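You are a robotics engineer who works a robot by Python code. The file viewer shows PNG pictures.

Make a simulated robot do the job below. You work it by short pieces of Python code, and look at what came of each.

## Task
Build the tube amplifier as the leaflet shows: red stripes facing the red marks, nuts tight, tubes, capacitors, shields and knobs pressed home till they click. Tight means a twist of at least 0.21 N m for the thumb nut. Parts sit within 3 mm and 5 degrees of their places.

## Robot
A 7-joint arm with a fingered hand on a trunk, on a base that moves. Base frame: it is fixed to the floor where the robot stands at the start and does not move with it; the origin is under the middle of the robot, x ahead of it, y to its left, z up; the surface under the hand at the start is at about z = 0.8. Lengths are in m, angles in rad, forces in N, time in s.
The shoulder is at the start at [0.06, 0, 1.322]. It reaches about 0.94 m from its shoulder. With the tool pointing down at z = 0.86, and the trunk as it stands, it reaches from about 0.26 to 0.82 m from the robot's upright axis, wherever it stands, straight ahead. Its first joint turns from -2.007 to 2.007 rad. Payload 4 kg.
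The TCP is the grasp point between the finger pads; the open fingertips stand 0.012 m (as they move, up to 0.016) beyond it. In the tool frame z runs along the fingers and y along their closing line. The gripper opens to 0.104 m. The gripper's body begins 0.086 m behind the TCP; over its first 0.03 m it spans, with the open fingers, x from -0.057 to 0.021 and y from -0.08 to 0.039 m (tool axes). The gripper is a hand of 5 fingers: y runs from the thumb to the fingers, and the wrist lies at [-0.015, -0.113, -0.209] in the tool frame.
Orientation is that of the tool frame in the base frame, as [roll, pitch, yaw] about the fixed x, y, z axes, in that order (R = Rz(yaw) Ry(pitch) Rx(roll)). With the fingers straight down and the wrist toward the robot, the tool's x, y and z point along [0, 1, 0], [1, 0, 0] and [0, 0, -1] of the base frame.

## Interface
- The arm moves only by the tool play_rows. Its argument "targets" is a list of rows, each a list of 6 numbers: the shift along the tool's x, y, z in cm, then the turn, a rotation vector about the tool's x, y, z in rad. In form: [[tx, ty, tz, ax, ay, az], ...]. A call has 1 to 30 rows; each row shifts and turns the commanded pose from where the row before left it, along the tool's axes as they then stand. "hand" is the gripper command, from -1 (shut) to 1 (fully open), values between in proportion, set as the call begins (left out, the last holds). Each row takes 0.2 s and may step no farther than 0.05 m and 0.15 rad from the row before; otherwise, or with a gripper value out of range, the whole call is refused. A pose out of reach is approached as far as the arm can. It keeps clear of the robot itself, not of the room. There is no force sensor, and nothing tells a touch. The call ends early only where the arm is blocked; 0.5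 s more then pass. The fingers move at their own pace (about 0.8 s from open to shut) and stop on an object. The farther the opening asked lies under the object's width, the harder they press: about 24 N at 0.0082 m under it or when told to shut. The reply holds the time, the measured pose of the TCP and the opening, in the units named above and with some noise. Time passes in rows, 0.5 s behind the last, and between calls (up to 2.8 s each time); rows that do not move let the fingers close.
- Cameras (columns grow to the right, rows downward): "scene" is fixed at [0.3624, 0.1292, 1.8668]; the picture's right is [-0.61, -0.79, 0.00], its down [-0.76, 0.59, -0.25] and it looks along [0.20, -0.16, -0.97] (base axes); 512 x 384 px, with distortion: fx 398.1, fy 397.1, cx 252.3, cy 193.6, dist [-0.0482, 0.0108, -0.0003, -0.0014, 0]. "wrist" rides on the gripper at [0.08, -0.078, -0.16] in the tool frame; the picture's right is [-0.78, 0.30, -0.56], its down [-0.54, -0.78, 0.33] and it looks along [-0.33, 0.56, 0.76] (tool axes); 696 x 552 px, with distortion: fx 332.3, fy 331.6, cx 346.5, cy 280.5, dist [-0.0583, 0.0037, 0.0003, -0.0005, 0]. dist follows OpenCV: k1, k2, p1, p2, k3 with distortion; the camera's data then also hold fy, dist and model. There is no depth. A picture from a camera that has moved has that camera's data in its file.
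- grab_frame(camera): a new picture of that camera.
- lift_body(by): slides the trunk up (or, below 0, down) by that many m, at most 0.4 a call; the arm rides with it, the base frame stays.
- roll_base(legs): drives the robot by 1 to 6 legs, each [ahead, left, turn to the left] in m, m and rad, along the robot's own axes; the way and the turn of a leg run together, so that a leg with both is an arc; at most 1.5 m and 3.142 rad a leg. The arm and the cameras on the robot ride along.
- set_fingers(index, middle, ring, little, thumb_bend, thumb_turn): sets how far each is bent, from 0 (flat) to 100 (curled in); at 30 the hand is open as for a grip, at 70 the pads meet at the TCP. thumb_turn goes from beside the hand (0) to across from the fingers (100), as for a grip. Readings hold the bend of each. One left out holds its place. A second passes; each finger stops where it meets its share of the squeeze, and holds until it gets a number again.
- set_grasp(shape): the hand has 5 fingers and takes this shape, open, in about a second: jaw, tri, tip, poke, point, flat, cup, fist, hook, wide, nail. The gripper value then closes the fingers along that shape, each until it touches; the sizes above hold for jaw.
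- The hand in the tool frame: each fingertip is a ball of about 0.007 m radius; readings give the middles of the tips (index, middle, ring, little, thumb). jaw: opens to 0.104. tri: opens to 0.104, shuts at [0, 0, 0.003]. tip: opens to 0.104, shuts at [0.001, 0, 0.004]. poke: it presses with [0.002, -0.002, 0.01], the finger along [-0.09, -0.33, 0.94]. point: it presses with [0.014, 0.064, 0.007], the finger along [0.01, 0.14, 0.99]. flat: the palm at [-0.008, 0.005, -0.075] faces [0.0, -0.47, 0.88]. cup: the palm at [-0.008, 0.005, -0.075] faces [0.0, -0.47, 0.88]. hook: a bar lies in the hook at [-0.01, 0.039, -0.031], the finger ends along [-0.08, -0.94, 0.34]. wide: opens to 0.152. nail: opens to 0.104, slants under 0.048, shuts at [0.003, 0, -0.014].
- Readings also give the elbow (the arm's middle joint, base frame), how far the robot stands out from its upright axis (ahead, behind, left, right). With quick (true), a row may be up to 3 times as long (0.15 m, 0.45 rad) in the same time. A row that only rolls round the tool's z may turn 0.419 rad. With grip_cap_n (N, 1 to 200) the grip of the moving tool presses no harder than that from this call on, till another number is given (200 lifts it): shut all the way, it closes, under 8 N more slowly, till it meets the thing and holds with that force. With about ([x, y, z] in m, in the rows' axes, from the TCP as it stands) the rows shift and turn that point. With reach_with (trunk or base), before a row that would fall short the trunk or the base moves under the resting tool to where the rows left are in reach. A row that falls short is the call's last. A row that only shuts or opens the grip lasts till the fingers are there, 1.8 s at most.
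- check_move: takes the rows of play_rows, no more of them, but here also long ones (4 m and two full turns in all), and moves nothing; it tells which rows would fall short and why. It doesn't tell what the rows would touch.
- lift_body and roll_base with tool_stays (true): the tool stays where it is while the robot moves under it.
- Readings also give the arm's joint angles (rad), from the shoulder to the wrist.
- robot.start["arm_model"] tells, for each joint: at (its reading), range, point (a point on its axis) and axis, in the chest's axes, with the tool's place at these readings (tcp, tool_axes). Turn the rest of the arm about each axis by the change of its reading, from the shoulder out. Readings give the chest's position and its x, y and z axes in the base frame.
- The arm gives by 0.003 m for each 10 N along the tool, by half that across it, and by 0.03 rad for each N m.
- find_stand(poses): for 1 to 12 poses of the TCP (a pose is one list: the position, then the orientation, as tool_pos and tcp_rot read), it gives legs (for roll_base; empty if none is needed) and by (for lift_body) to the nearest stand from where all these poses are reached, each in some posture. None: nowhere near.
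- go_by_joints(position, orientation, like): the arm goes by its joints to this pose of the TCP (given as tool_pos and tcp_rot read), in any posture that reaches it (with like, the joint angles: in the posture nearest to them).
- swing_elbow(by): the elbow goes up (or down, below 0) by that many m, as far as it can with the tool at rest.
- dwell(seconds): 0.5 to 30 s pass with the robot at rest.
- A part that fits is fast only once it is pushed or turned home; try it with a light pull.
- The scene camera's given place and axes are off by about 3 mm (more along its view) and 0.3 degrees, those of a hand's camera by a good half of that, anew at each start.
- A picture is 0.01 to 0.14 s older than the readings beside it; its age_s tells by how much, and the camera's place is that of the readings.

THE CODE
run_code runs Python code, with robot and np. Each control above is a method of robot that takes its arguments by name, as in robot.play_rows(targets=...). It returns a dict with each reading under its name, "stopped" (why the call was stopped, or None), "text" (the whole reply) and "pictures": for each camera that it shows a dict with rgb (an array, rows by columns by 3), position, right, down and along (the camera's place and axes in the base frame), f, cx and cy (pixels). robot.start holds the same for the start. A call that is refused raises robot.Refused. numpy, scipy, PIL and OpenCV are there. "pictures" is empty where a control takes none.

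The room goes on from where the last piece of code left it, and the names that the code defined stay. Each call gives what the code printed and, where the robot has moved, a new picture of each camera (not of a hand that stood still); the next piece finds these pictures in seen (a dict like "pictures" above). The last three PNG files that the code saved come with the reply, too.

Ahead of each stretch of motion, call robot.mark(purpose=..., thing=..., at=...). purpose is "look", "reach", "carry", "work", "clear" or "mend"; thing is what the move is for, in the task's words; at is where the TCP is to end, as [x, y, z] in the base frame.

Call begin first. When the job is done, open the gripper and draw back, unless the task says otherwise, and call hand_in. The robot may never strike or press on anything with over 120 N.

Request:
begin()

```text
The code runs in /workdir/runs/start0.
clock: 0.0
tool_pos: [0.3779, -0.2632, 1.1141]
tcp_rot: [-3.14, 0.001, 1.572]
gripper_width: 0.1036
shape: jaw
bend: [30.0, 30.0, 30.0, 30.0, 30.0, 97.0]
fingertips: [[0.0052, 0.0579, 0.0033], [-0.011, 0.0588, 0.0038], [-0.0274, 0.0585, 0.0002], [-0.0436, 0.0569, -0.0188], [-0.0002, -0.0582, 0.0026]]
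joint angles: [0.679, 0.576, -0.339, 2.061, -1.674, -0.695, 0.939]
elbow: [0.2053, -0.1173, 1.6165]
trunk travel left (down, up): [-0.902, 0.088]
robot x, y, heading: [-0.004, 0.0004, -0.001]
stands out: [0.455, 0.276, 0.279, 0.338]
chest position: [0.0015, 0.0182, 1.3242]
chest axes: [[1.0, 0.0, -0.001], [0.0, 0.9999, -0.0138], [0.001, 0.0138, 0.9999]]
at 0 s; pictures: scene, wrist
```

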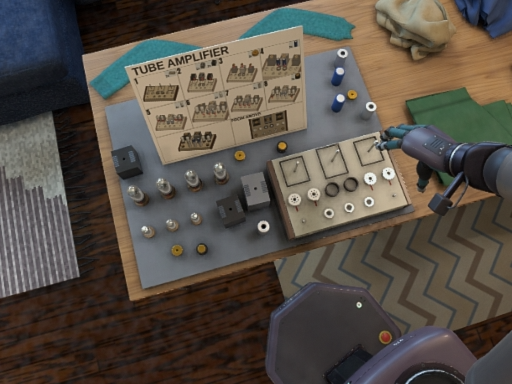

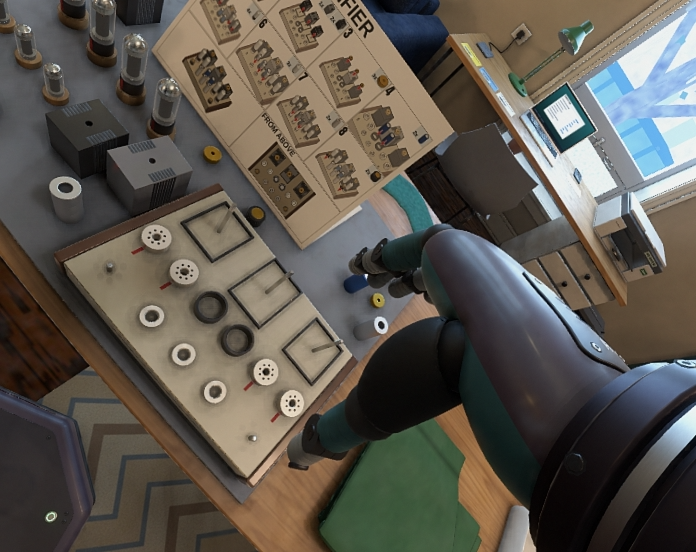

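```python
import numpy as np, cv2
from PIL import Image
print(robot.start.keys())
for k,v in robot.start.items():
    if k not in('pictures','text'): print(k,v)
P=robot.start['pictures']
for c in P:
    print(c,{k:v for k,v in P[c].items() if k!='rgb'})
def up(rgb,box,s,name):
    x0,y0,x1,y1=box
    im=Image.fromarray(rgb[y0:y1,x0:x1]).resize((int((x1-x0)*s),int((y1-y0)*s)),Image.LANCZOS)
    im.save(name)
up(P['scene']['rgb'],(90,10,430,310),4,'a.png')
up(P['wrist']['rgb'],(140,0,470,260),4,'b.png')
```

```text
dict_keys(['stopped', 'text', 'clock', 'tool_pos', 'tcp_rot', 'gripper_width', 'shape', 'bend', 'fingertips', 'joint angles', 'elbow', 'trunk travel left (down, up)', 'robot x, y, heading', 'stands out', 'chest position', 'chest axes', 'pictures', 'arm_model'])
stopped None
clock 0.0
tool_pos [0.3779, -0.2632, 1.1141]
tcp_rot [-3.14, 0.001, 1.572]
gripper_width 0.1036
shape jaw
bend [30.0, 30.0, 30.0, 30.0, 30.0, 97.0]
fingertips [[0.0052, 0.0579, 0.0033], [-0.011, 0.0588, 0.0038], [-0.0274, 0.0585, 0.0002], [-0.0436, 0.0569, -0.0188], [-0.0002, -0.0582, 0.0026]]
joint angles [0.679, 0.576, -0.339, 2.061, -1.674, -0.695, 0.939]
elbow [0.2053, -0.1173, 1.6165]
trunk travel left (down, up) [-0.902, 0.088]
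robot x, y, heading [-0.004, 0.0004, -0.001]
stands out [0.455, 0.276, 0.279, 0.338]
chest position [0.0015, 0.0182, 1.3242]
chest axes [[1.0, 0.0, -0.001], [0.0, 0.9999, -0.0138], [0.001, 0.0138, 0.9999]]
arm_model {'at': [0.67893, 0.57648, -0.33824, 2.06141, -1.67325, -0.69464, 0.93864], 'range': [[-1.95477, 1.95477], [-0.31416, 2.70526], [-2.56563, 2.56563], [0.03491, 2.6529], [-2.86234, 2.86234], [-2.00713, 2.00713], [-3.00197, 3.00197]], 'point': [[0.0588, -0.0168, -0.102], [0.0587, -0.0182, -0.002], [0.1032, -0.0554, 0.0856], [0.2069, -0.142, 0.29], [0.2248, -0.1972, 0.1942], [0.2629, -0.3145, -0.0094], [0.305, -0.313, -0.0653]], 'axis': [[0.001, 0.0138, -0.9999], [0.6279, 0.7782, 0.0113], [0.4234, -0.3538, 0.834], [0.8091, 0.5619, -0.1724], [0.1601, -0.4929, -0.8553], [-0.6452, 0.6035, -0.4685], [0.6011, 0.0226, -0.7988]], 'slides': [False, False, False, False, False, False, False], 'tcp': [0.3762, -0.2937, -0.2182], 'tool_axes': [[-0.0008, 0.9996, 0.0276], [1.0, 0.0008, -0.0008], [-0.0009, 0.0276, -0.9996]]}
scene {'position': array([0.3624, 0.1292, 1.8668]), 'right': array([-0.6143, -0.7891,  0.    ]), 'down': array([-0.7633,  0.5942, -0.2537]), 'along': array([ 0.2002, -0.1559, -0.9673]), 'f': 398.1, 'cx': 252.3, 'cy': 193.6, 'fy': 397.1, 'dist': array([-0.0482,  0.0108, -0.0003, -0.0014,  0.    ]), 'model': 'radial', 'age_s': 0.044}
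wrist {'position': array([ 0.3011, -0.1823,  1.2755]), 'right': array([ 0.2984, -0.7756,  0.5562]), 'down': array([-0.7766, -0.536 , -0.3309]), 'along': array([ 0.5548, -0.3333, -0.7623]), 'f': 332.3, 'cx': 346.5, 'cy': 280.5, 'fy': 331.6, 'dist': array([-0.0583,  0.0037,  0.0003, -0.0005,  0.    ]), 'model': 'radial', 'age_s': 0.045}
at 0 s; pictures: a.png, b.png
```

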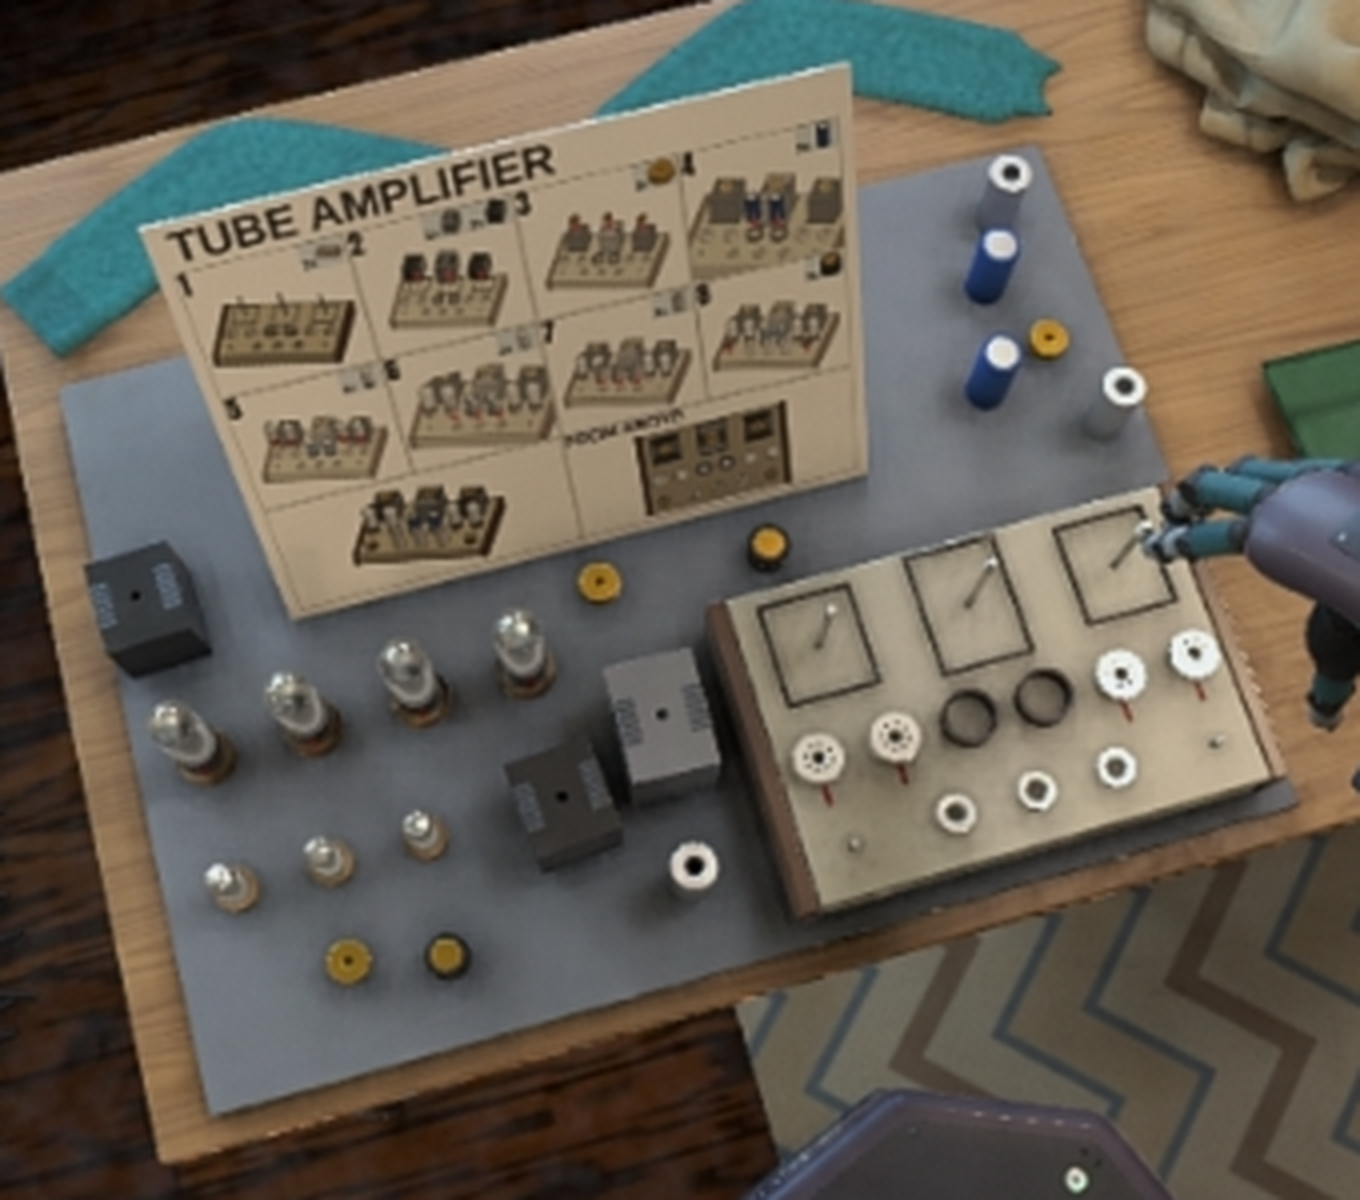

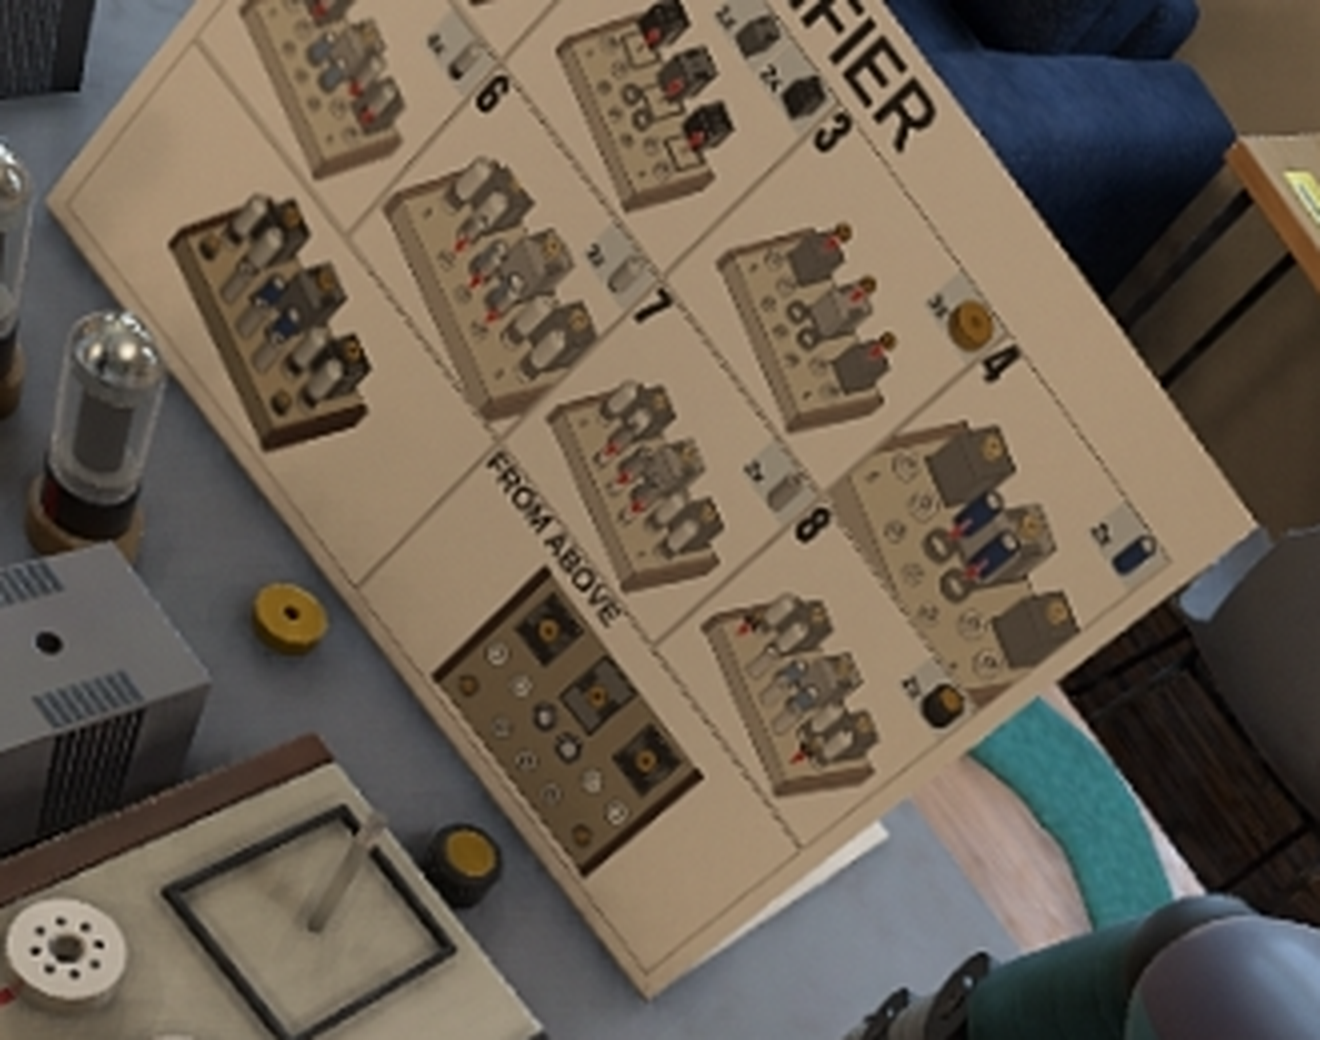

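```python
lib = r'''
import numpy as np, cv2, pickle
from PIL import Image, ImageDraw
from scipy.spatial.transform import Rotation as Rot
from scipy.optimize import least_squares
def Kof(c): return np.array([[c['f'],0,c['cx']],[0,c['fy'],c['cy']],[0,0,1.]])
def Rc(c):
    M=np.array([c['right'],c['down'],c['along']],float)
    U,S,Vt=np.linalg.svd(M); return U@Vt
def proj(c,X):
    X=np.atleast_2d(np.array(X,float))
    Y=(X-c['position'])@Rc(c).T
    x=Y[:,0]/Y[:,2]; y=Y[:,1]/Y[:,2]
    k1,k2,p1,p2,k3=c['dist']; r2=x*x+y*y
    s=1+k1*r2+k2*r2**2+k3*r2**3
    xd=x*s+2*p1*x*y+p2*(r2+2*x*x); yd=y*s+p1*(r2+2*y*y)+2*p2*x*y
    return np.stack([c['f']*xd+c['cx'],c['fy']*yd+c['cy']],1)
def ray(c,uv):
    p=cv2.undistortPointsIter(np.array(uv,float).reshape(-1,1,2),Kof(c),np.array(c['dist'],float),None,None,(3,50,1e-10)).reshape(-1,2)
    d=np.c_[p,np.ones(len(p))]@Rc(c)
    return d/np.linalg.norm(d,axis=1,keepdims=True)
def onz(c,uv,z):
    d=ray(c,uv); t=(z-c['position'][2])/d[:,2]
    r=c['position']+d*t[:,None]
    return r[0] if len(r)==1 else r
def tri(obs):
    A=np.zeros((3,3));b=np.zeros(3)
    for c,uv in obs:
        d=ray(c,uv)[0]; M=np.eye(3)-np.outer(d,d); A+=M;b+=M@c['position']
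    X=np.linalg.solve(A,b)
    return X,[np.round(proj(c,X)[0]-np.array(uv),1).tolist() for c,uv in obs]
def crop(c,box,s,name=None,grid=10,pts=None,gain=1.0):
    rgb=c['rgb'] if isinstance(c,dict) else c
    x0,y0,x1,y1=[int(v) for v in box]
    W=int((x1-x0)*s);H=int((y1-y0)*s)
    # pixel centre convention: source pixel u maps to (u-x0)*s
    M=np.array([[1/s,0,x0],[0,1/s,y0]])
    im=cv2.warpAffine(rgb.astype(np.float32),M,(W,H),flags=cv2.INTER_CUBIC|cv2.WARP_INVERSE_MAP)
    im=Image.fromarray(np.clip(im*gain,0,255).astype(np.uint8)); d=ImageDraw.Draw(im)
    if grid:
        for x in range((x0//grid+1)*grid,x1,grid):
            d.line([((x-x0)*s,0),((x-x0)*s,8)],fill=(255,255,0)); d.text(((x-x0)*s+2,8),str(x),fill=(255,255,0))
        for y in range((y0//grid+1)*grid,y1,grid):
            d.line([(0,(y-y0)*s),(8,(y-y0)*s)],fill=(255,255,0)); d.text((10,(y-y0)*s-4),str(y),fill=(255,255,0))
    if pts is not None:
        for p in pts:
            x=(p[0]-x0)*s;y=(p[1]-y0)*s
            d.ellipse([x-1,y-1,x+1,y+1],fill=(0,255,0))
    if name: im.save(name)
    return im
def avg(robot,cam,n=6):
    fs=[robot.grab_frame(camera=cam)['pictures'][cam] for i in range(n)]
    c=dict(fs[0]); c['rgb']=np.mean([f['rgb'].astype(np.float32) for f in fs],0)
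    for k in('position','right','down','along'): c[k]=np.mean([f[k] for f in fs],0)
    return c
def ortho(c,z,xr,yr,res=0.0005,name=None,gain=1.0,step=0.05):
    xs=np.arange(xr[1],xr[0],-res); ys=np.arange(yr[1],yr[0],-res)
    Y,X=np.meshgrid(ys,xs)
    uv=proj(c,np.c_[X.ravel(),Y.ravel(),np.full(X.size,z)]).reshape(X.shape+(2,)).astype(np.float32)
    im=cv2.remap(c['rgb'].astype(np.float32),uv[...,0],uv[...,1],cv2.INTER_CUBIC)
    im=Image.fromarray(np.clip(im*gain,0,255).astype(np.uint8)); d=ImageDraw.Draw(im)
    for x in np.arange(np.ceil(xr[0]/step)*step,xr[1],step):
        v=(xr[1]-x)/res; d.line([(0,v),(8,v)],fill=(255,255,0)); d.text((10,v-4),'%.3f'%x,fill=(255,255,0))
    for y in np.arange(np.ceil(yr[0]/step)*step,yr[1],step):
        u=(yr[1]-y)/res; d.line([(u,0),(u,8)],fill=(255,255,0)); d.text((u+2,8),'%.3f'%y,fill=(255,255,0))
    if name: im.save(name)
    return im
'''
open('lib.py','w').write(lib); exec(lib)
np.set_printoptions(precision=4,suppress=True,linewidth=150)
S0=avg(robot,'scene',12); W0=avg(robot,'wrist',12)
r=robot.grab_frame(camera='wrist'); print(r.keys(), r['text'])
crop(S0,(260,120,420,250),8,'a.png')
crop(W0,(40,170,400,500),4,'b.png',grid=20)
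ortho(S0,0.8,(0.2,0.95),(-0.45,0.55),0.0008,'c.png')
```

```text
dict_keys(['stopped', 'text', 'taken', 'pictures']) taken
at 0 s; pictures: a.png, b.png, c.png
```

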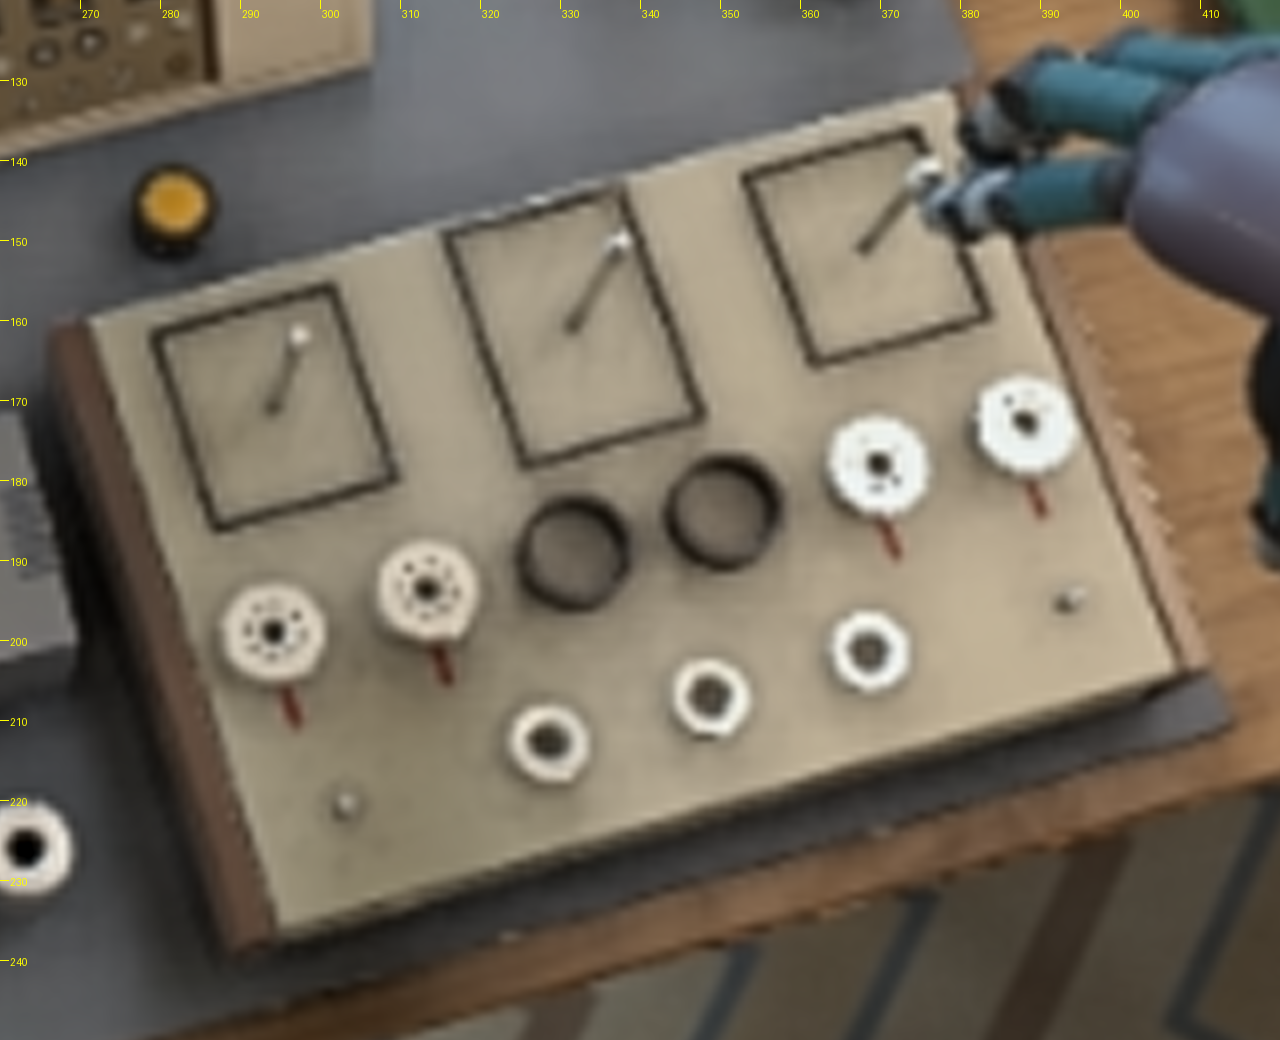

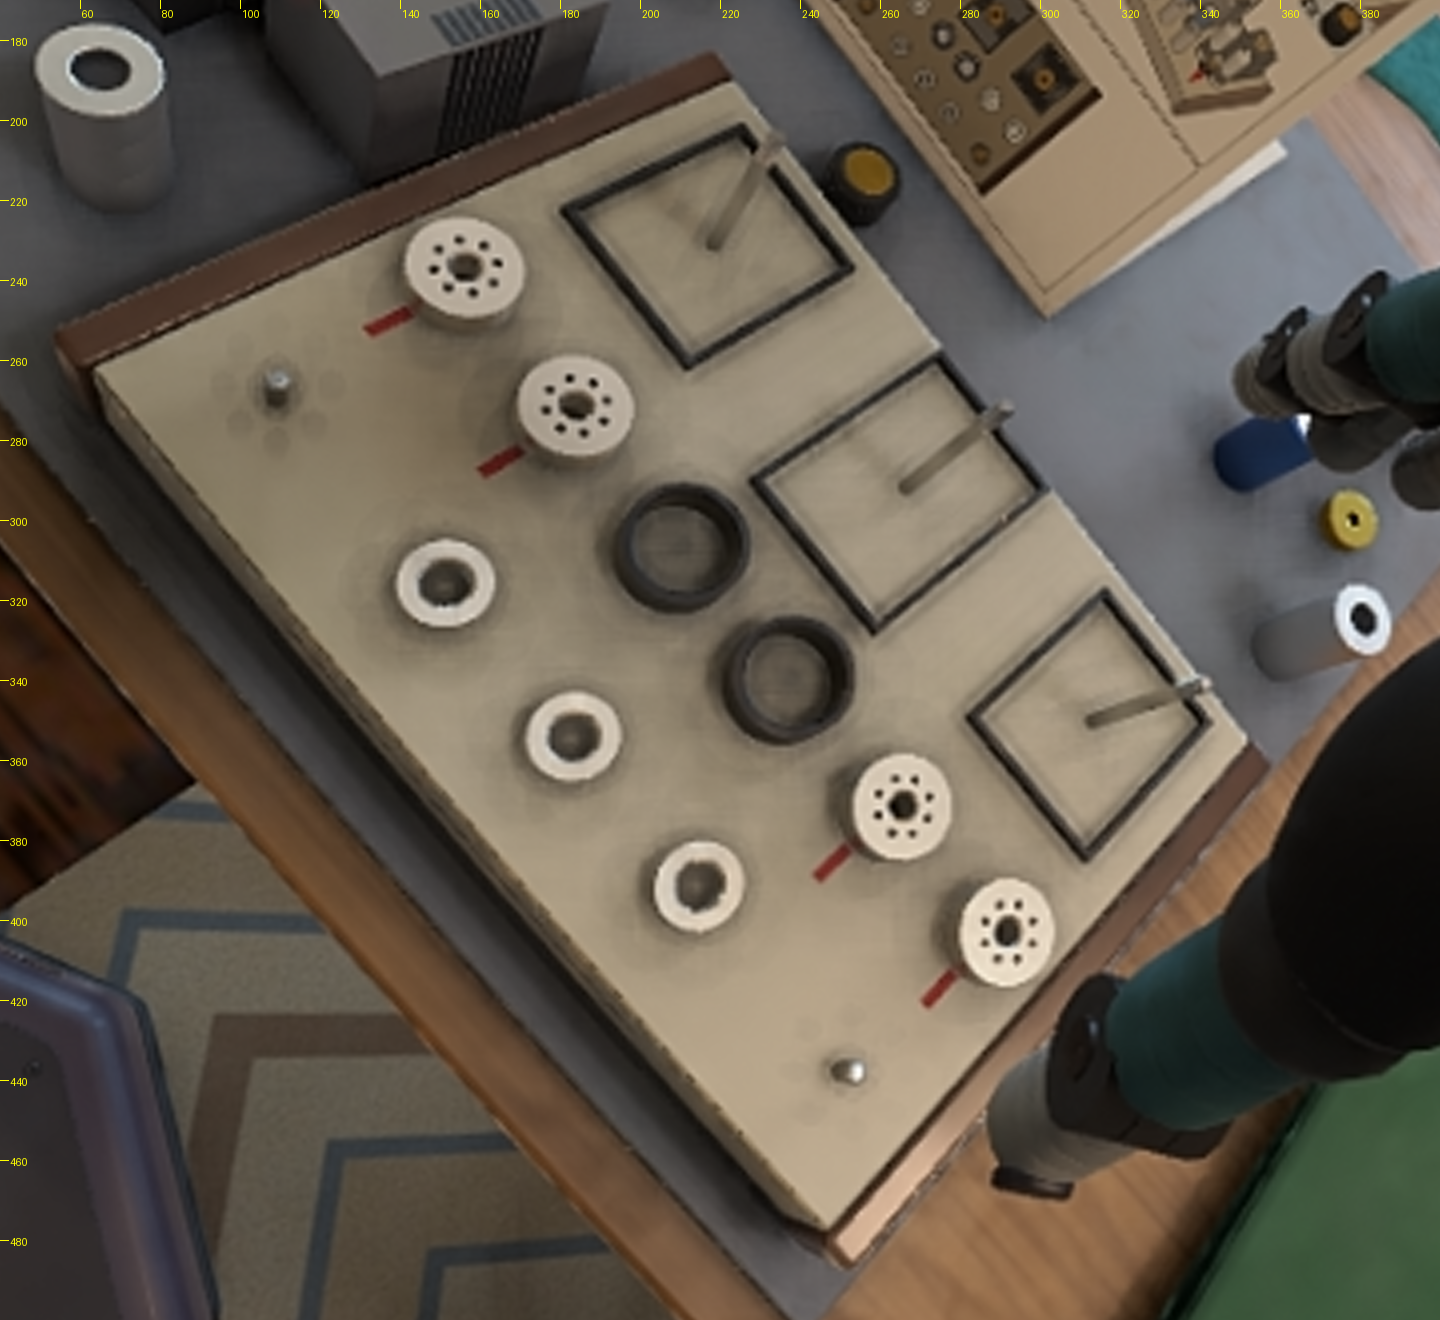

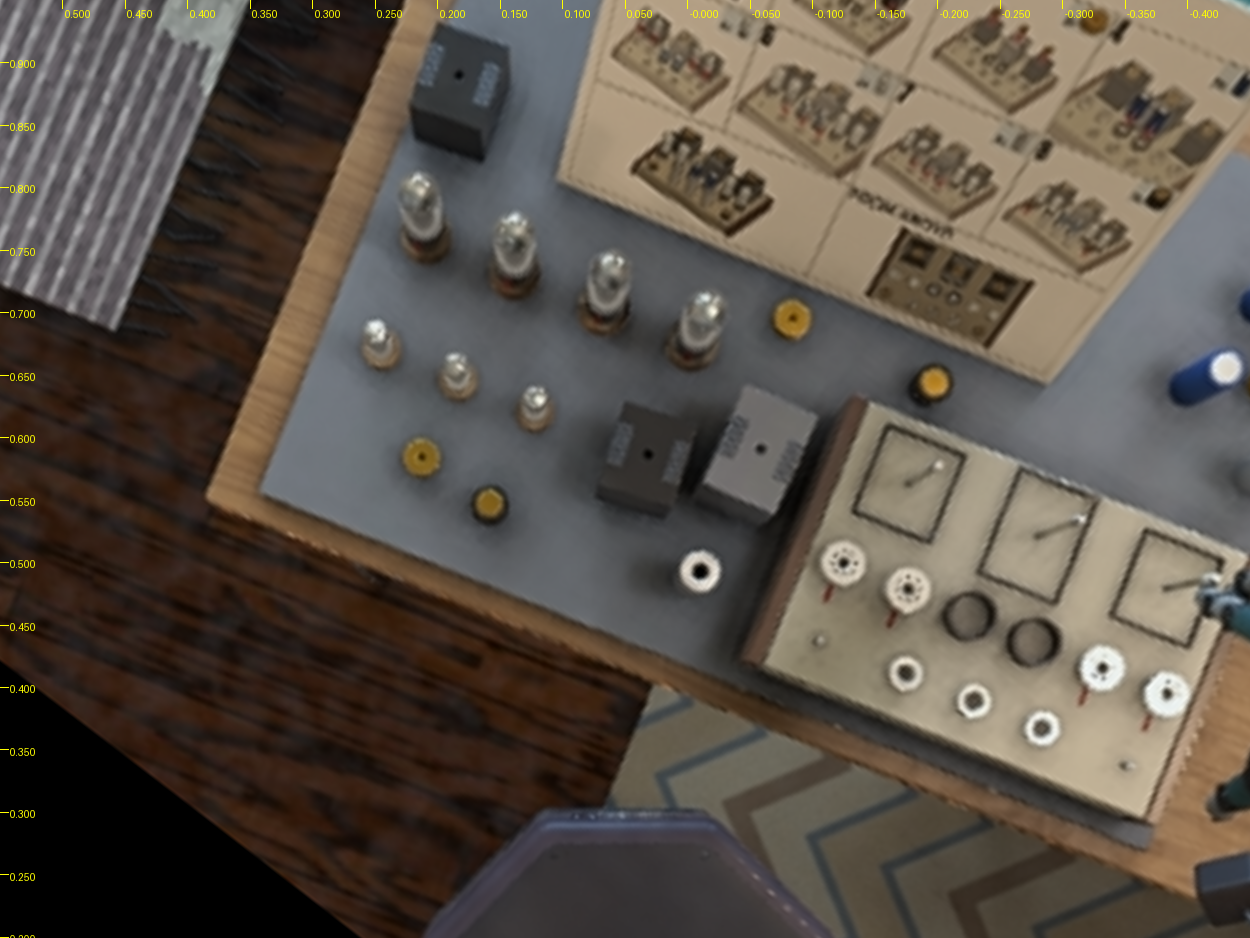

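```python
sa=lambda x,y:(260+x/8,120+y/8); wb=lambda x,y:(40+x/4,170+y/4)
pts={'O1':((273,632),(466,267)),'O2':((427,588),(576,405)),'O3':((879,464),(902,806)),'O4':((1025,421),(1007,931)),
'N1':((549,741),(446,583)),'N2':((710,697),(573,736)),'N3':((869,651),(699,886)),
'sb1':((272,410),(712,245)),'sb2':((571,328),(905,489)),'sb3':((863,250),(1090,722)),
'st1':((300,335),(775,138)),'st2':((620,241),(1005,408)),'st3':((925,172),(1203,684)),
'K1':((346,803),(277,381)),'K2':((1072,599),(851,1071)),'C1':((575,551),(684,543)),'C2':((725,510),(793,678)),
'knobA':((174,203),(868,172)),'shA':((26,848),(100,69)),'cFL':((279,934),(95,370)),'cBL':((90,320),(735,84))}
for k,(a,b) in pts.items():
    print(k,*tri([(S0,sa(*a)),(W0,wb(*b))]))
crop(S0,(100,135,290,275),7,'a.png',gain=1.3)
crop(W0,(0,0,240,230),6,'b.png',gain=1.4)
crop(S0,(310,35,400,125),10,'c.png',gain=1.2)
```

```text
O1 [ 0.4909 -0.1078  0.8688] [[-0.0, 0.1], [0.3, -0.1]]
O2 [ 0.4712 -0.1565  0.8688] [[-0.0, 0.3], [0.6, -0.2]]
O3 [ 0.4123 -0.3037  0.8638] [[-0.1, 0.2], [0.4, -0.1]]
O4 [ 0.3936 -0.3551  0.8583] [[-0.1, 0.2], [0.4, 0.0]]
N1 [ 0.4082 -0.1561  0.8635] [[0.0, 0.3], [0.8, -0.4]]
N2 [ 0.3872 -0.2074  0.8624] [[0.0, 0.3], [0.6, -0.3]]
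N3 [ 0.3666 -0.2599  0.859 ] [[0.0, 0.3], [0.7, -0.4]]
sb1 [ 0.5522 -0.1597  0.8547] [[-0.0, 0.0], [0.0, -0.0]]
sb2 [ 0.5132 -0.259   0.8519] [[-0.0, 0.0], [0.0, -0.0]]
sb3 [ 0.4736 -0.3582  0.849 ] [[0.0, -0.1], [-0.1, -0.0]]
st1 [ 0.5515 -0.1604  0.9292] [[-0.1, 0.2], [0.5, -0.0]]
st2 [ 0.5136 -0.2593  0.9328] [[0.0, -0.0], [-0.1, -0.0]]
st3 [ 0.4729 -0.3573  0.924 ] [[0.4, -0.4], [-1.0, -0.3]]
K1 [ 0.4326 -0.0902  0.8692] [[0.0, 0.3], [0.7, -0.3]]
K2 [ 0.3382 -0.3259  0.8569] [[-0.0, 0.3], [0.7, -0.3]]
C1 [ 0.4519 -0.2047  0.8638] [[-0.0, 0.0], [0.1, -0.0]]
C2 [ 0.4325 -0.2546  0.8602] [[0.0, -0.0], [-0.0, 0.0]]
knobA [ 0.6374 -0.1892  0.8264] [[0.0, -0.0], [-0.1, 0.0]]
shA [ 0.4844 -0.0012  0.8672] [[0.0, 0.2], [0.4, -0.1]]
cFL [ 0.415  -0.0501  0.8525] [[-0.0, -0.1], [-0.3, 0.1]]
cBL [ 0.6151 -0.1324  0.8534] [[0.0, -0.2], [-0.4, 0.0]]
at 0 s; pictures: a.png, b.png, c.png
```

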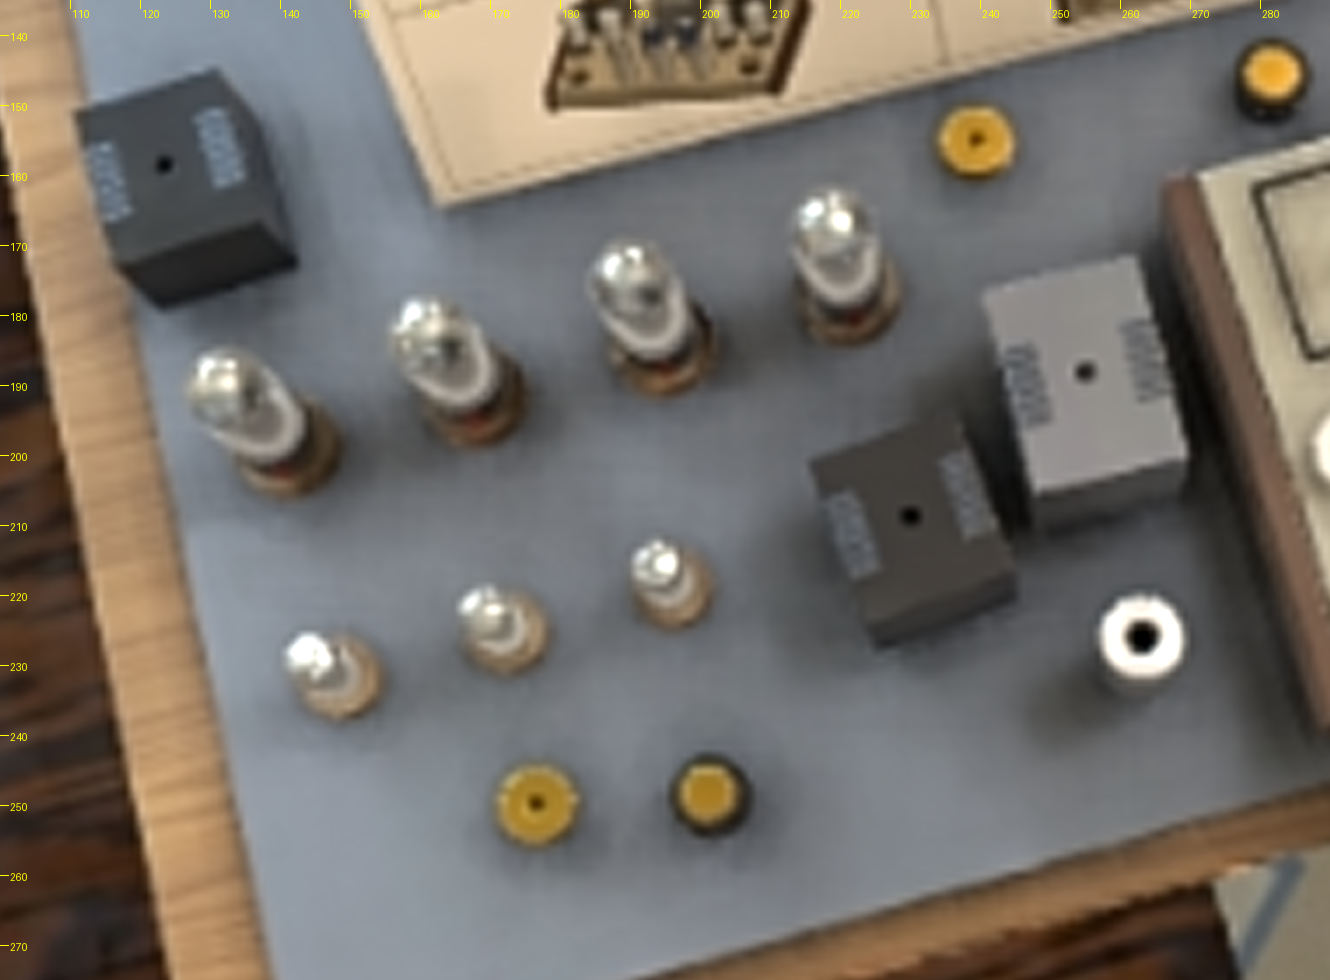

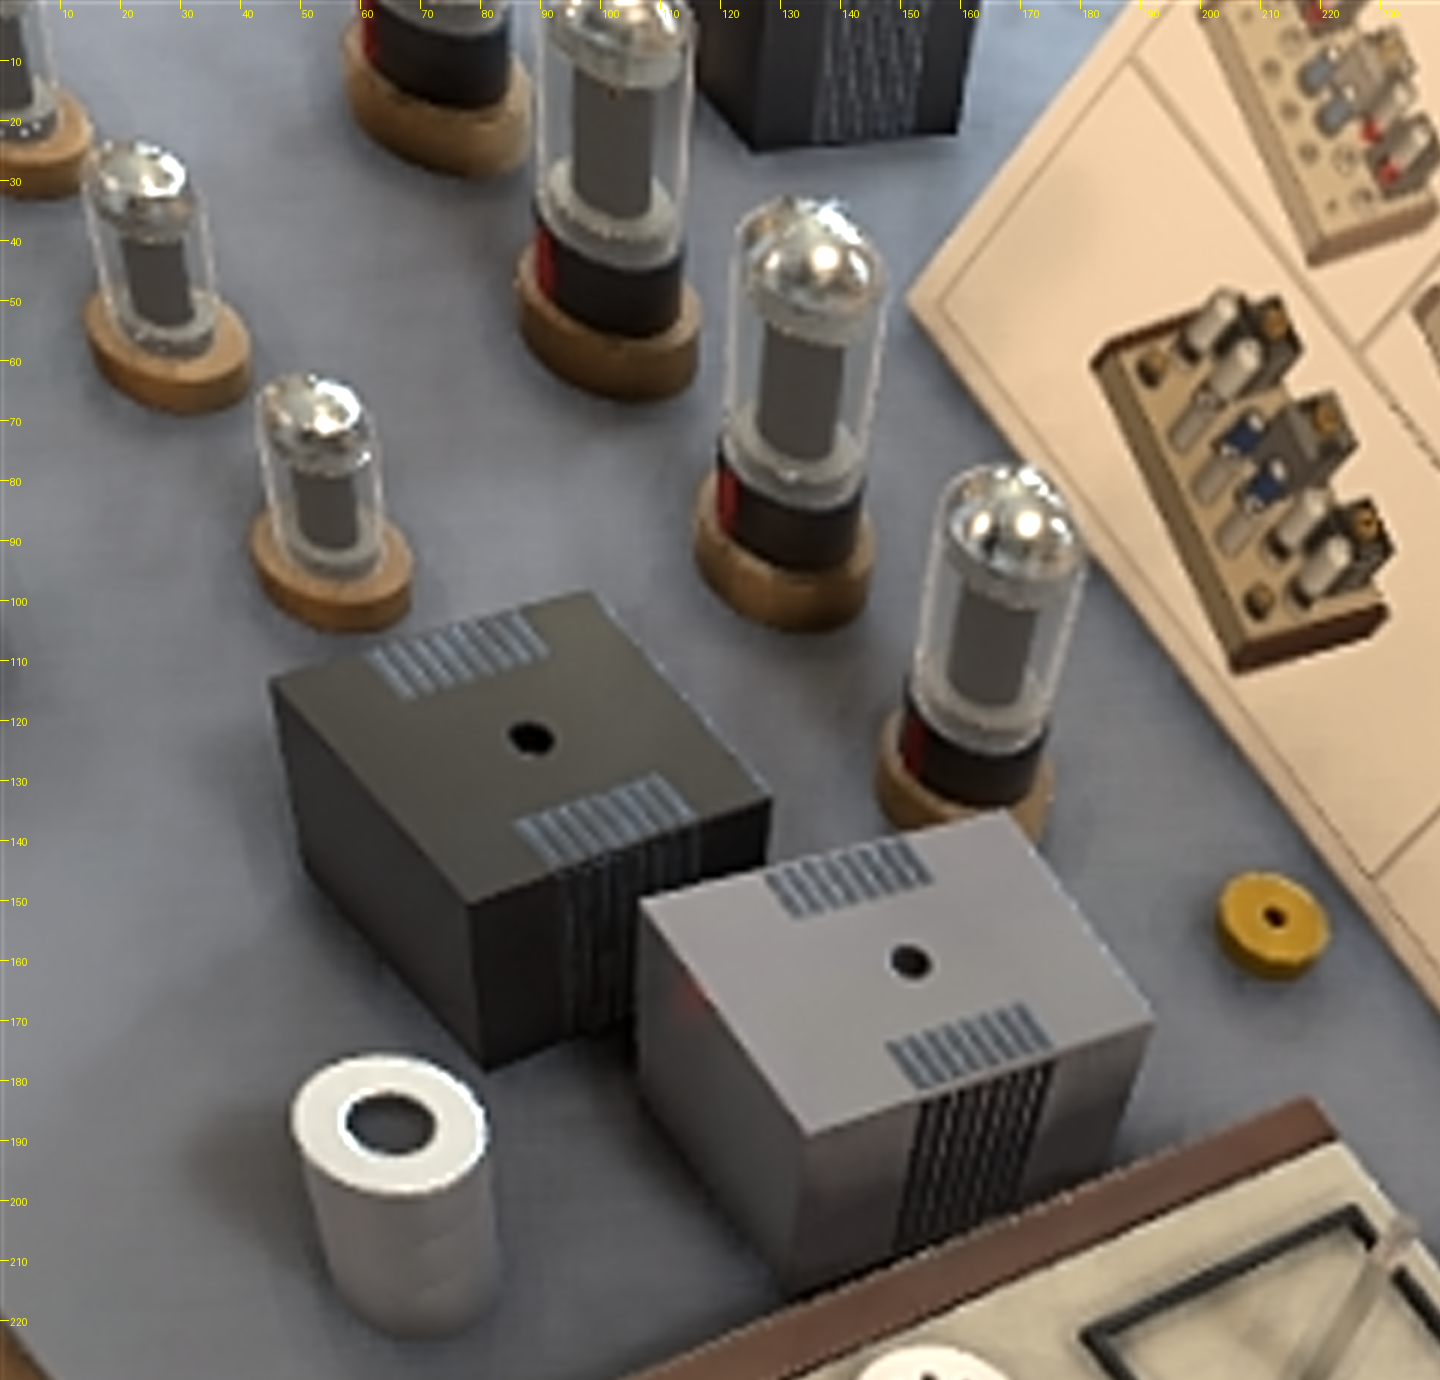

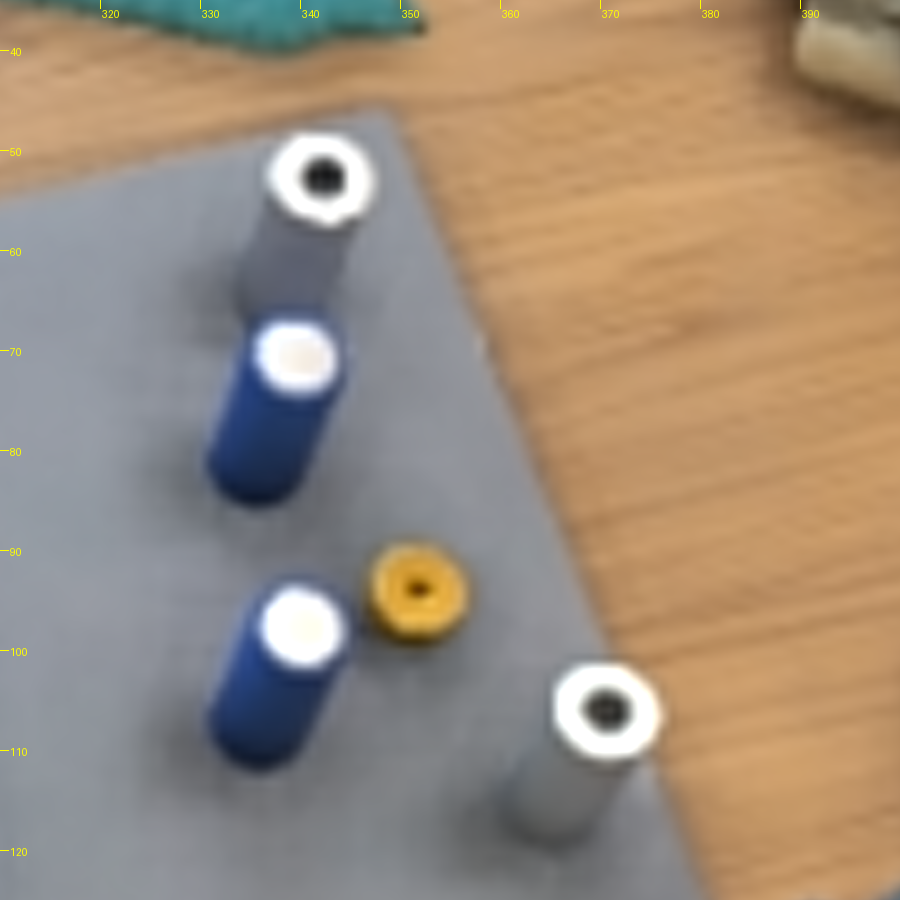

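```python
s1=lambda x,y:(100+x/7,135+y/7); w1=lambda x,y:(x/6,y/6); s2=lambda x,y:(310+x/10,35+y/10)
for k,(a,b) in {'Tg hole':(s1(1085,372),w1(911,962)),'Tb1 hole':(s1(910,516),w1(531,738)),
 'Tg BL':(s1(982,289),w1(1003,810)),'Tg BR':(s1(1137,254),w1(1155,1021)),'Tg FR':(s1(1188,455),w1(811,1134)),'Tg FL':(s1(1029,493),w1(639,899)),
 'Tb BL':(s1(808,458),w1(590,590)),'Tb FL':(s1(862,610),w1(269,678)),'Tb FR':(s1(1017,567),w1(472,904)),'Tb BR':(s1(958,415),w1(772,797)),
 'Tb FRbot':(s1(1014,598),w1(486,1071)),'nutA':(s1(976,139),w1(1274,916)),'shA':(s1(1142,637),w1(390,1124)),
 'Tb2 FRbot':(s1(298,265),w1(752,152)),
 'lf BL':(s1(440,209),w1(906,297)),'lf BR':((306.4,129),(301.7,249.5)),'lf TR':((302.7,26),(455,131)),
 'nutC':(s2(419,588),wb(1354,519)),'shB':(s2(607,710),wb(1363,619)),
 }.items():
    print(k,*tri([(S0,a),(W0,b)]))
print('lf TL',onz(S0,(125,66.5),1.05))
am=robot.start['arm_model']
```

```text
Tg hole [ 0.5748 -0.045   0.8747] [[-0.0, 0.1], [0.2, -0.0]]
Tb1 hole [0.5726 0.0382 0.8677] [[0.0, 0.0], [0.0, -0.0]]
Tg BL [ 0.6238 -0.0345  0.874 ] [[-0.0, 0.1], [0.3, -0.0]]
Tg BR [ 0.5988 -0.0883  0.875 ] [[-0.0, 0.2], [0.4, -0.0]]
Tg FR [ 0.5268 -0.0555  0.8742] [[-0.0, 0.1], [0.1, -0.0]]
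Tg FL [ 0.5516 -0.0009  0.8726] [[0.0, 0.0], [0.1, -0.0]]
Tb BL [0.6127 0.055  0.8682] [[-0.0, 0.2], [0.5, -0.1]]
Tb FL [0.5529 0.0746 0.8673] [[0.1, 1.1], [2.7, -0.6]]
Tb FR [0.5327 0.0193 0.8683] [[0.0, 0.3], [0.6, -0.2]]
Tb BR [0.5928 0.0004 0.869 ] [[0.0, -0.4], [-0.9, 0.1]]
Tb FRbot [0.5341 0.0209 0.8072] [[0.0, 0.3], [0.6, -0.2]]
nutA [ 0.6885 -0.0793  0.8231] [[-0.0, 0.0], [0.1, -0.0]]
shA [ 0.4846 -0.001   0.8666] [[0.0, 0.2], [0.5, -0.2]]
Tb2 FRbot [0.8164 0.1635 0.8105] [[0.0, -0.1], [-0.1, 0.0]]
lf BL [0.7987 0.1048 0.8173] [[0.0, -0.4], [-0.7, 0.0]]
lf BR [ 0.6377 -0.2832  0.8118] [[0.3, -0.5], [-1.0, -0.1]]
lf TR [ 0.7736 -0.342   1.0762] [[0.6, -0.5], [-1.1, -0.4]]
nutC [ 0.6393 -0.4577  0.8181] [[0.1, -0.1], [-0.2, -0.1]]
shB [ 0.5672 -0.4498  0.8617] [[0.1, -0.1], [-0.2, -0.1]]
lf TL [0.9569 0.043  1.05  ]
at 0 s; pictures: none, as the robot has not moved
```

```python
lib2=r'''
TH=np.radians(-21.7)
def Rz(a): return Rot.from_rotvec([0,0,a]).as_matrix()
def T2B(p): return Rz(TH)@np.array(p,float)
def B2T(p): return np.array(p,float)@Rz(TH)
R0=np.array([[0,1,0],[1,0,0],[0,0,-1.]]).T
def Ryaw(deg=0): return Rz(TH+np.radians(deg))@R0
def rpy(R): return Rot.from_matrix(R).as_euler('xyz')
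def Rof(r): return Rot.from_euler('xyz',r['tcp_rot']).as_matrix()
def fk(q,chest_p,chest_R,allp=False):
    R=np.eye(3);t=np.zeros(3);pts=[];axs=[]
    for i in range(7):
        p=np.array(am['point'][i]);a=np.array(am['axis'][i]);a=a/np.linalg.norm(a)
        pts.append(chest_p+chest_R@(R@p+t));axs.append(chest_R@R@a)
        Ri=Rot.from_rotvec(a*(q[i]-am['at'][i])).as_matrix()
        t=R@(p-Ri@p)+t;R=R@Ri
    P=chest_p+chest_R@(R@np.array(am['tcp'])+t);RR=chest_R@R@np.array(am['tool_axes']).T
    return (P,RR,np.array(pts),np.array(axs)) if allp else (P,RR)
'''
exec(lib2)
st=robot.start
cp=np.array(st['chest position']);cR=np.array(st['chest axes']).T
P_,R_,pp,ax=fk(st['joint angles'],cp,cR,True);print(P_,R_,pp,ax,sep='\n')
print('axis7 in tool',R_.T@ax[6],'p6,p7 in tool',R_.T@(pp[5]-P_),R_.T@(pp[6]-P_))
tops={'Tg':(s1(1085,372),0.873),'Tb1':(s1(910,516),0.866),'Tb2':(s1(164,163),0.866),'nutA':(s1(976,139),0.818),'nutB':(s1(537,803),0.818),'nutC':(s2(419,588),0.818),
'knobA':(s1(1272,75),0.826),'knobB':(s1(708,793),0.826),'shA':(s1(1142,637),0.864),'shB':(s2(607,710),0.864),'shC':(s2(324,177),0.864),'capA':(s2(303,627),0.866),'capB':(s2(297,358),0.866),
'P1':(s1(288,446),0.812),'P2':(s1(475,396),0.812),'P3':(s1(662,345),0.812),'P4':(s1(849,297),0.812),'s1':(s1(340,675),0.812),'s2':(s1(505,630),0.812),'s3':(s1(671,586),0.812)}
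for k,(uv,z) in tops.items():
    p=onz(S0,uv,z);print(k,p,B2T(p),round(np.hypot(*p[:2]),3))
for p in [[0.7987,0.1048,0.8173],[0.6377,-0.2832,0.8118],[0.7736,-0.342,1.0762],onz(S0,(125,66.5),1.076)]: print('leaflet',B2T(p))
print('edge',[B2T(onz(S0,uv,0.8)) for uv in [(130,300),(270,262),(420,218)]])
poses=[list(T2B(p))+list(rpy(Ryaw())) for p in [(0.73,0.47,0.84),(0.73,0.47,0.95),(0.86,-0.18,0.85),(0.86,-0.18,0.95),(0.436,-0.05,0.87),(0.435,-0.18,0.87),(0.435,0.076,0.99),(0.46,0.41,0.815)]]
print(robot.find_stand(poses=poses)['text'])
```

```text
[ 0.3774 -0.2789  1.11  ]
[[-0.0007  1.     -0.0017]
 [ 0.9999  0.0007  0.0132]
 [ 0.0132 -0.0016 -0.9999]]
[[ 0.0602 -0.      1.2224]
 [ 0.0602 -0.      1.3224]
 [ 0.1048 -0.036   1.4105]
 [ 0.2086 -0.1197  1.616 ]
 [ 0.2264 -0.1763  1.521 ]
 [ 0.2643 -0.2966  1.3192]
 [ 0.3063 -0.296   1.2632]]
[[ 0.      0.     -1.    ]
 [ 0.628   0.7782 -0.0001]
 [ 0.4239 -0.342   0.8386]
 [ 0.8093  0.5588 -0.1812]
 [ 0.1592 -0.5055 -0.848 ]
 [-0.6457  0.5965 -0.4768]
 [ 0.6005  0.011  -0.7996]]
axis7 in tool [0.0001 0.6018 0.7986] p6,p7 in tool [-0.0149 -0.1135 -0.2092] [-0.015  -0.0713 -0.1533]
Tg [ 0.5753 -0.0455  0.873 ] [0.5514 0.1705 0.873 ] 0.577
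Tb1 [0.573 0.038 0.866] [0.5183 0.2471 0.866 ] 0.574
Tb2 [0.8582 0.1795 0.866 ] [0.731  0.4841 0.866 ] 0.877
nutA [ 0.6902 -0.0804  0.818 ] [0.671  0.1805 0.818 ] 0.695
nutB [0.5808 0.2111 0.818 ] [0.4616 0.4109 0.818 ] 0.618
nutC [ 0.6393 -0.4573  0.818 ] [ 0.7631 -0.1885  0.818 ] 0.786
knobA [ 0.6367 -0.1886  0.826 ] [0.6613 0.0602 0.826 ] 0.664
knobB [0.543  0.1578 0.826 ] [0.4462 0.3474 0.826 ] 0.566
shA [ 0.4854 -0.0016  0.864 ] [0.4515 0.178  0.864 ] 0.485
shB [ 0.5667 -0.4481  0.864 ] [ 0.6923 -0.2068  0.864 ] 0.722
shC [ 0.7433 -0.4988  0.864 ] [ 0.8751 -0.1886  0.864 ] 0.895
capA [ 0.6374 -0.3964  0.866 ] [ 0.7388 -0.1327  0.866 ] 0.751
capB [ 0.7026 -0.4517  0.866 ] [ 0.8198 -0.1599  0.866 ] 0.835
P1 [0.7561 0.2082 0.812 ] [0.6255 0.473  0.812 ] 0.784
P2 [0.7277 0.1387 0.812 ] [0.6249 0.3979 0.812 ] 0.741
P3 [0.6995 0.0685 0.812 ] [0.6246 0.3223 0.812 ] 0.703
P4 [ 0.6701 -0.0015  0.812 ] [0.6231 0.2463 0.812 ] 0.67
s1 [0.6685 0.2431 0.812 ] [0.5312 0.473  0.812 ] 0.711
s2 [0.644  0.1829 0.812 ] [0.5307 0.4081 0.812 ] 0.669
s3 [0.6188 0.1224 0.812 ] [0.5297 0.3425 0.812 ] 0.631
leaflet [0.7033 0.3927 0.8173]
leaflet [ 0.6972 -0.0273  0.8118]
leaflet [ 0.8452 -0.0317  1.0762]
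leaflet [0.8546 0.3894 1.076 ]
edge [array([0.3705, 0.5619, 0.8   ]), array([0.3638, 0.1833, 0.8   ]), array([ 0.3619, -0.2482,  0.8   ])]
legs: [[0.375, 0.075, 0.0]]
by: 0.0
at 0 s; pictures: scene, wrist
```

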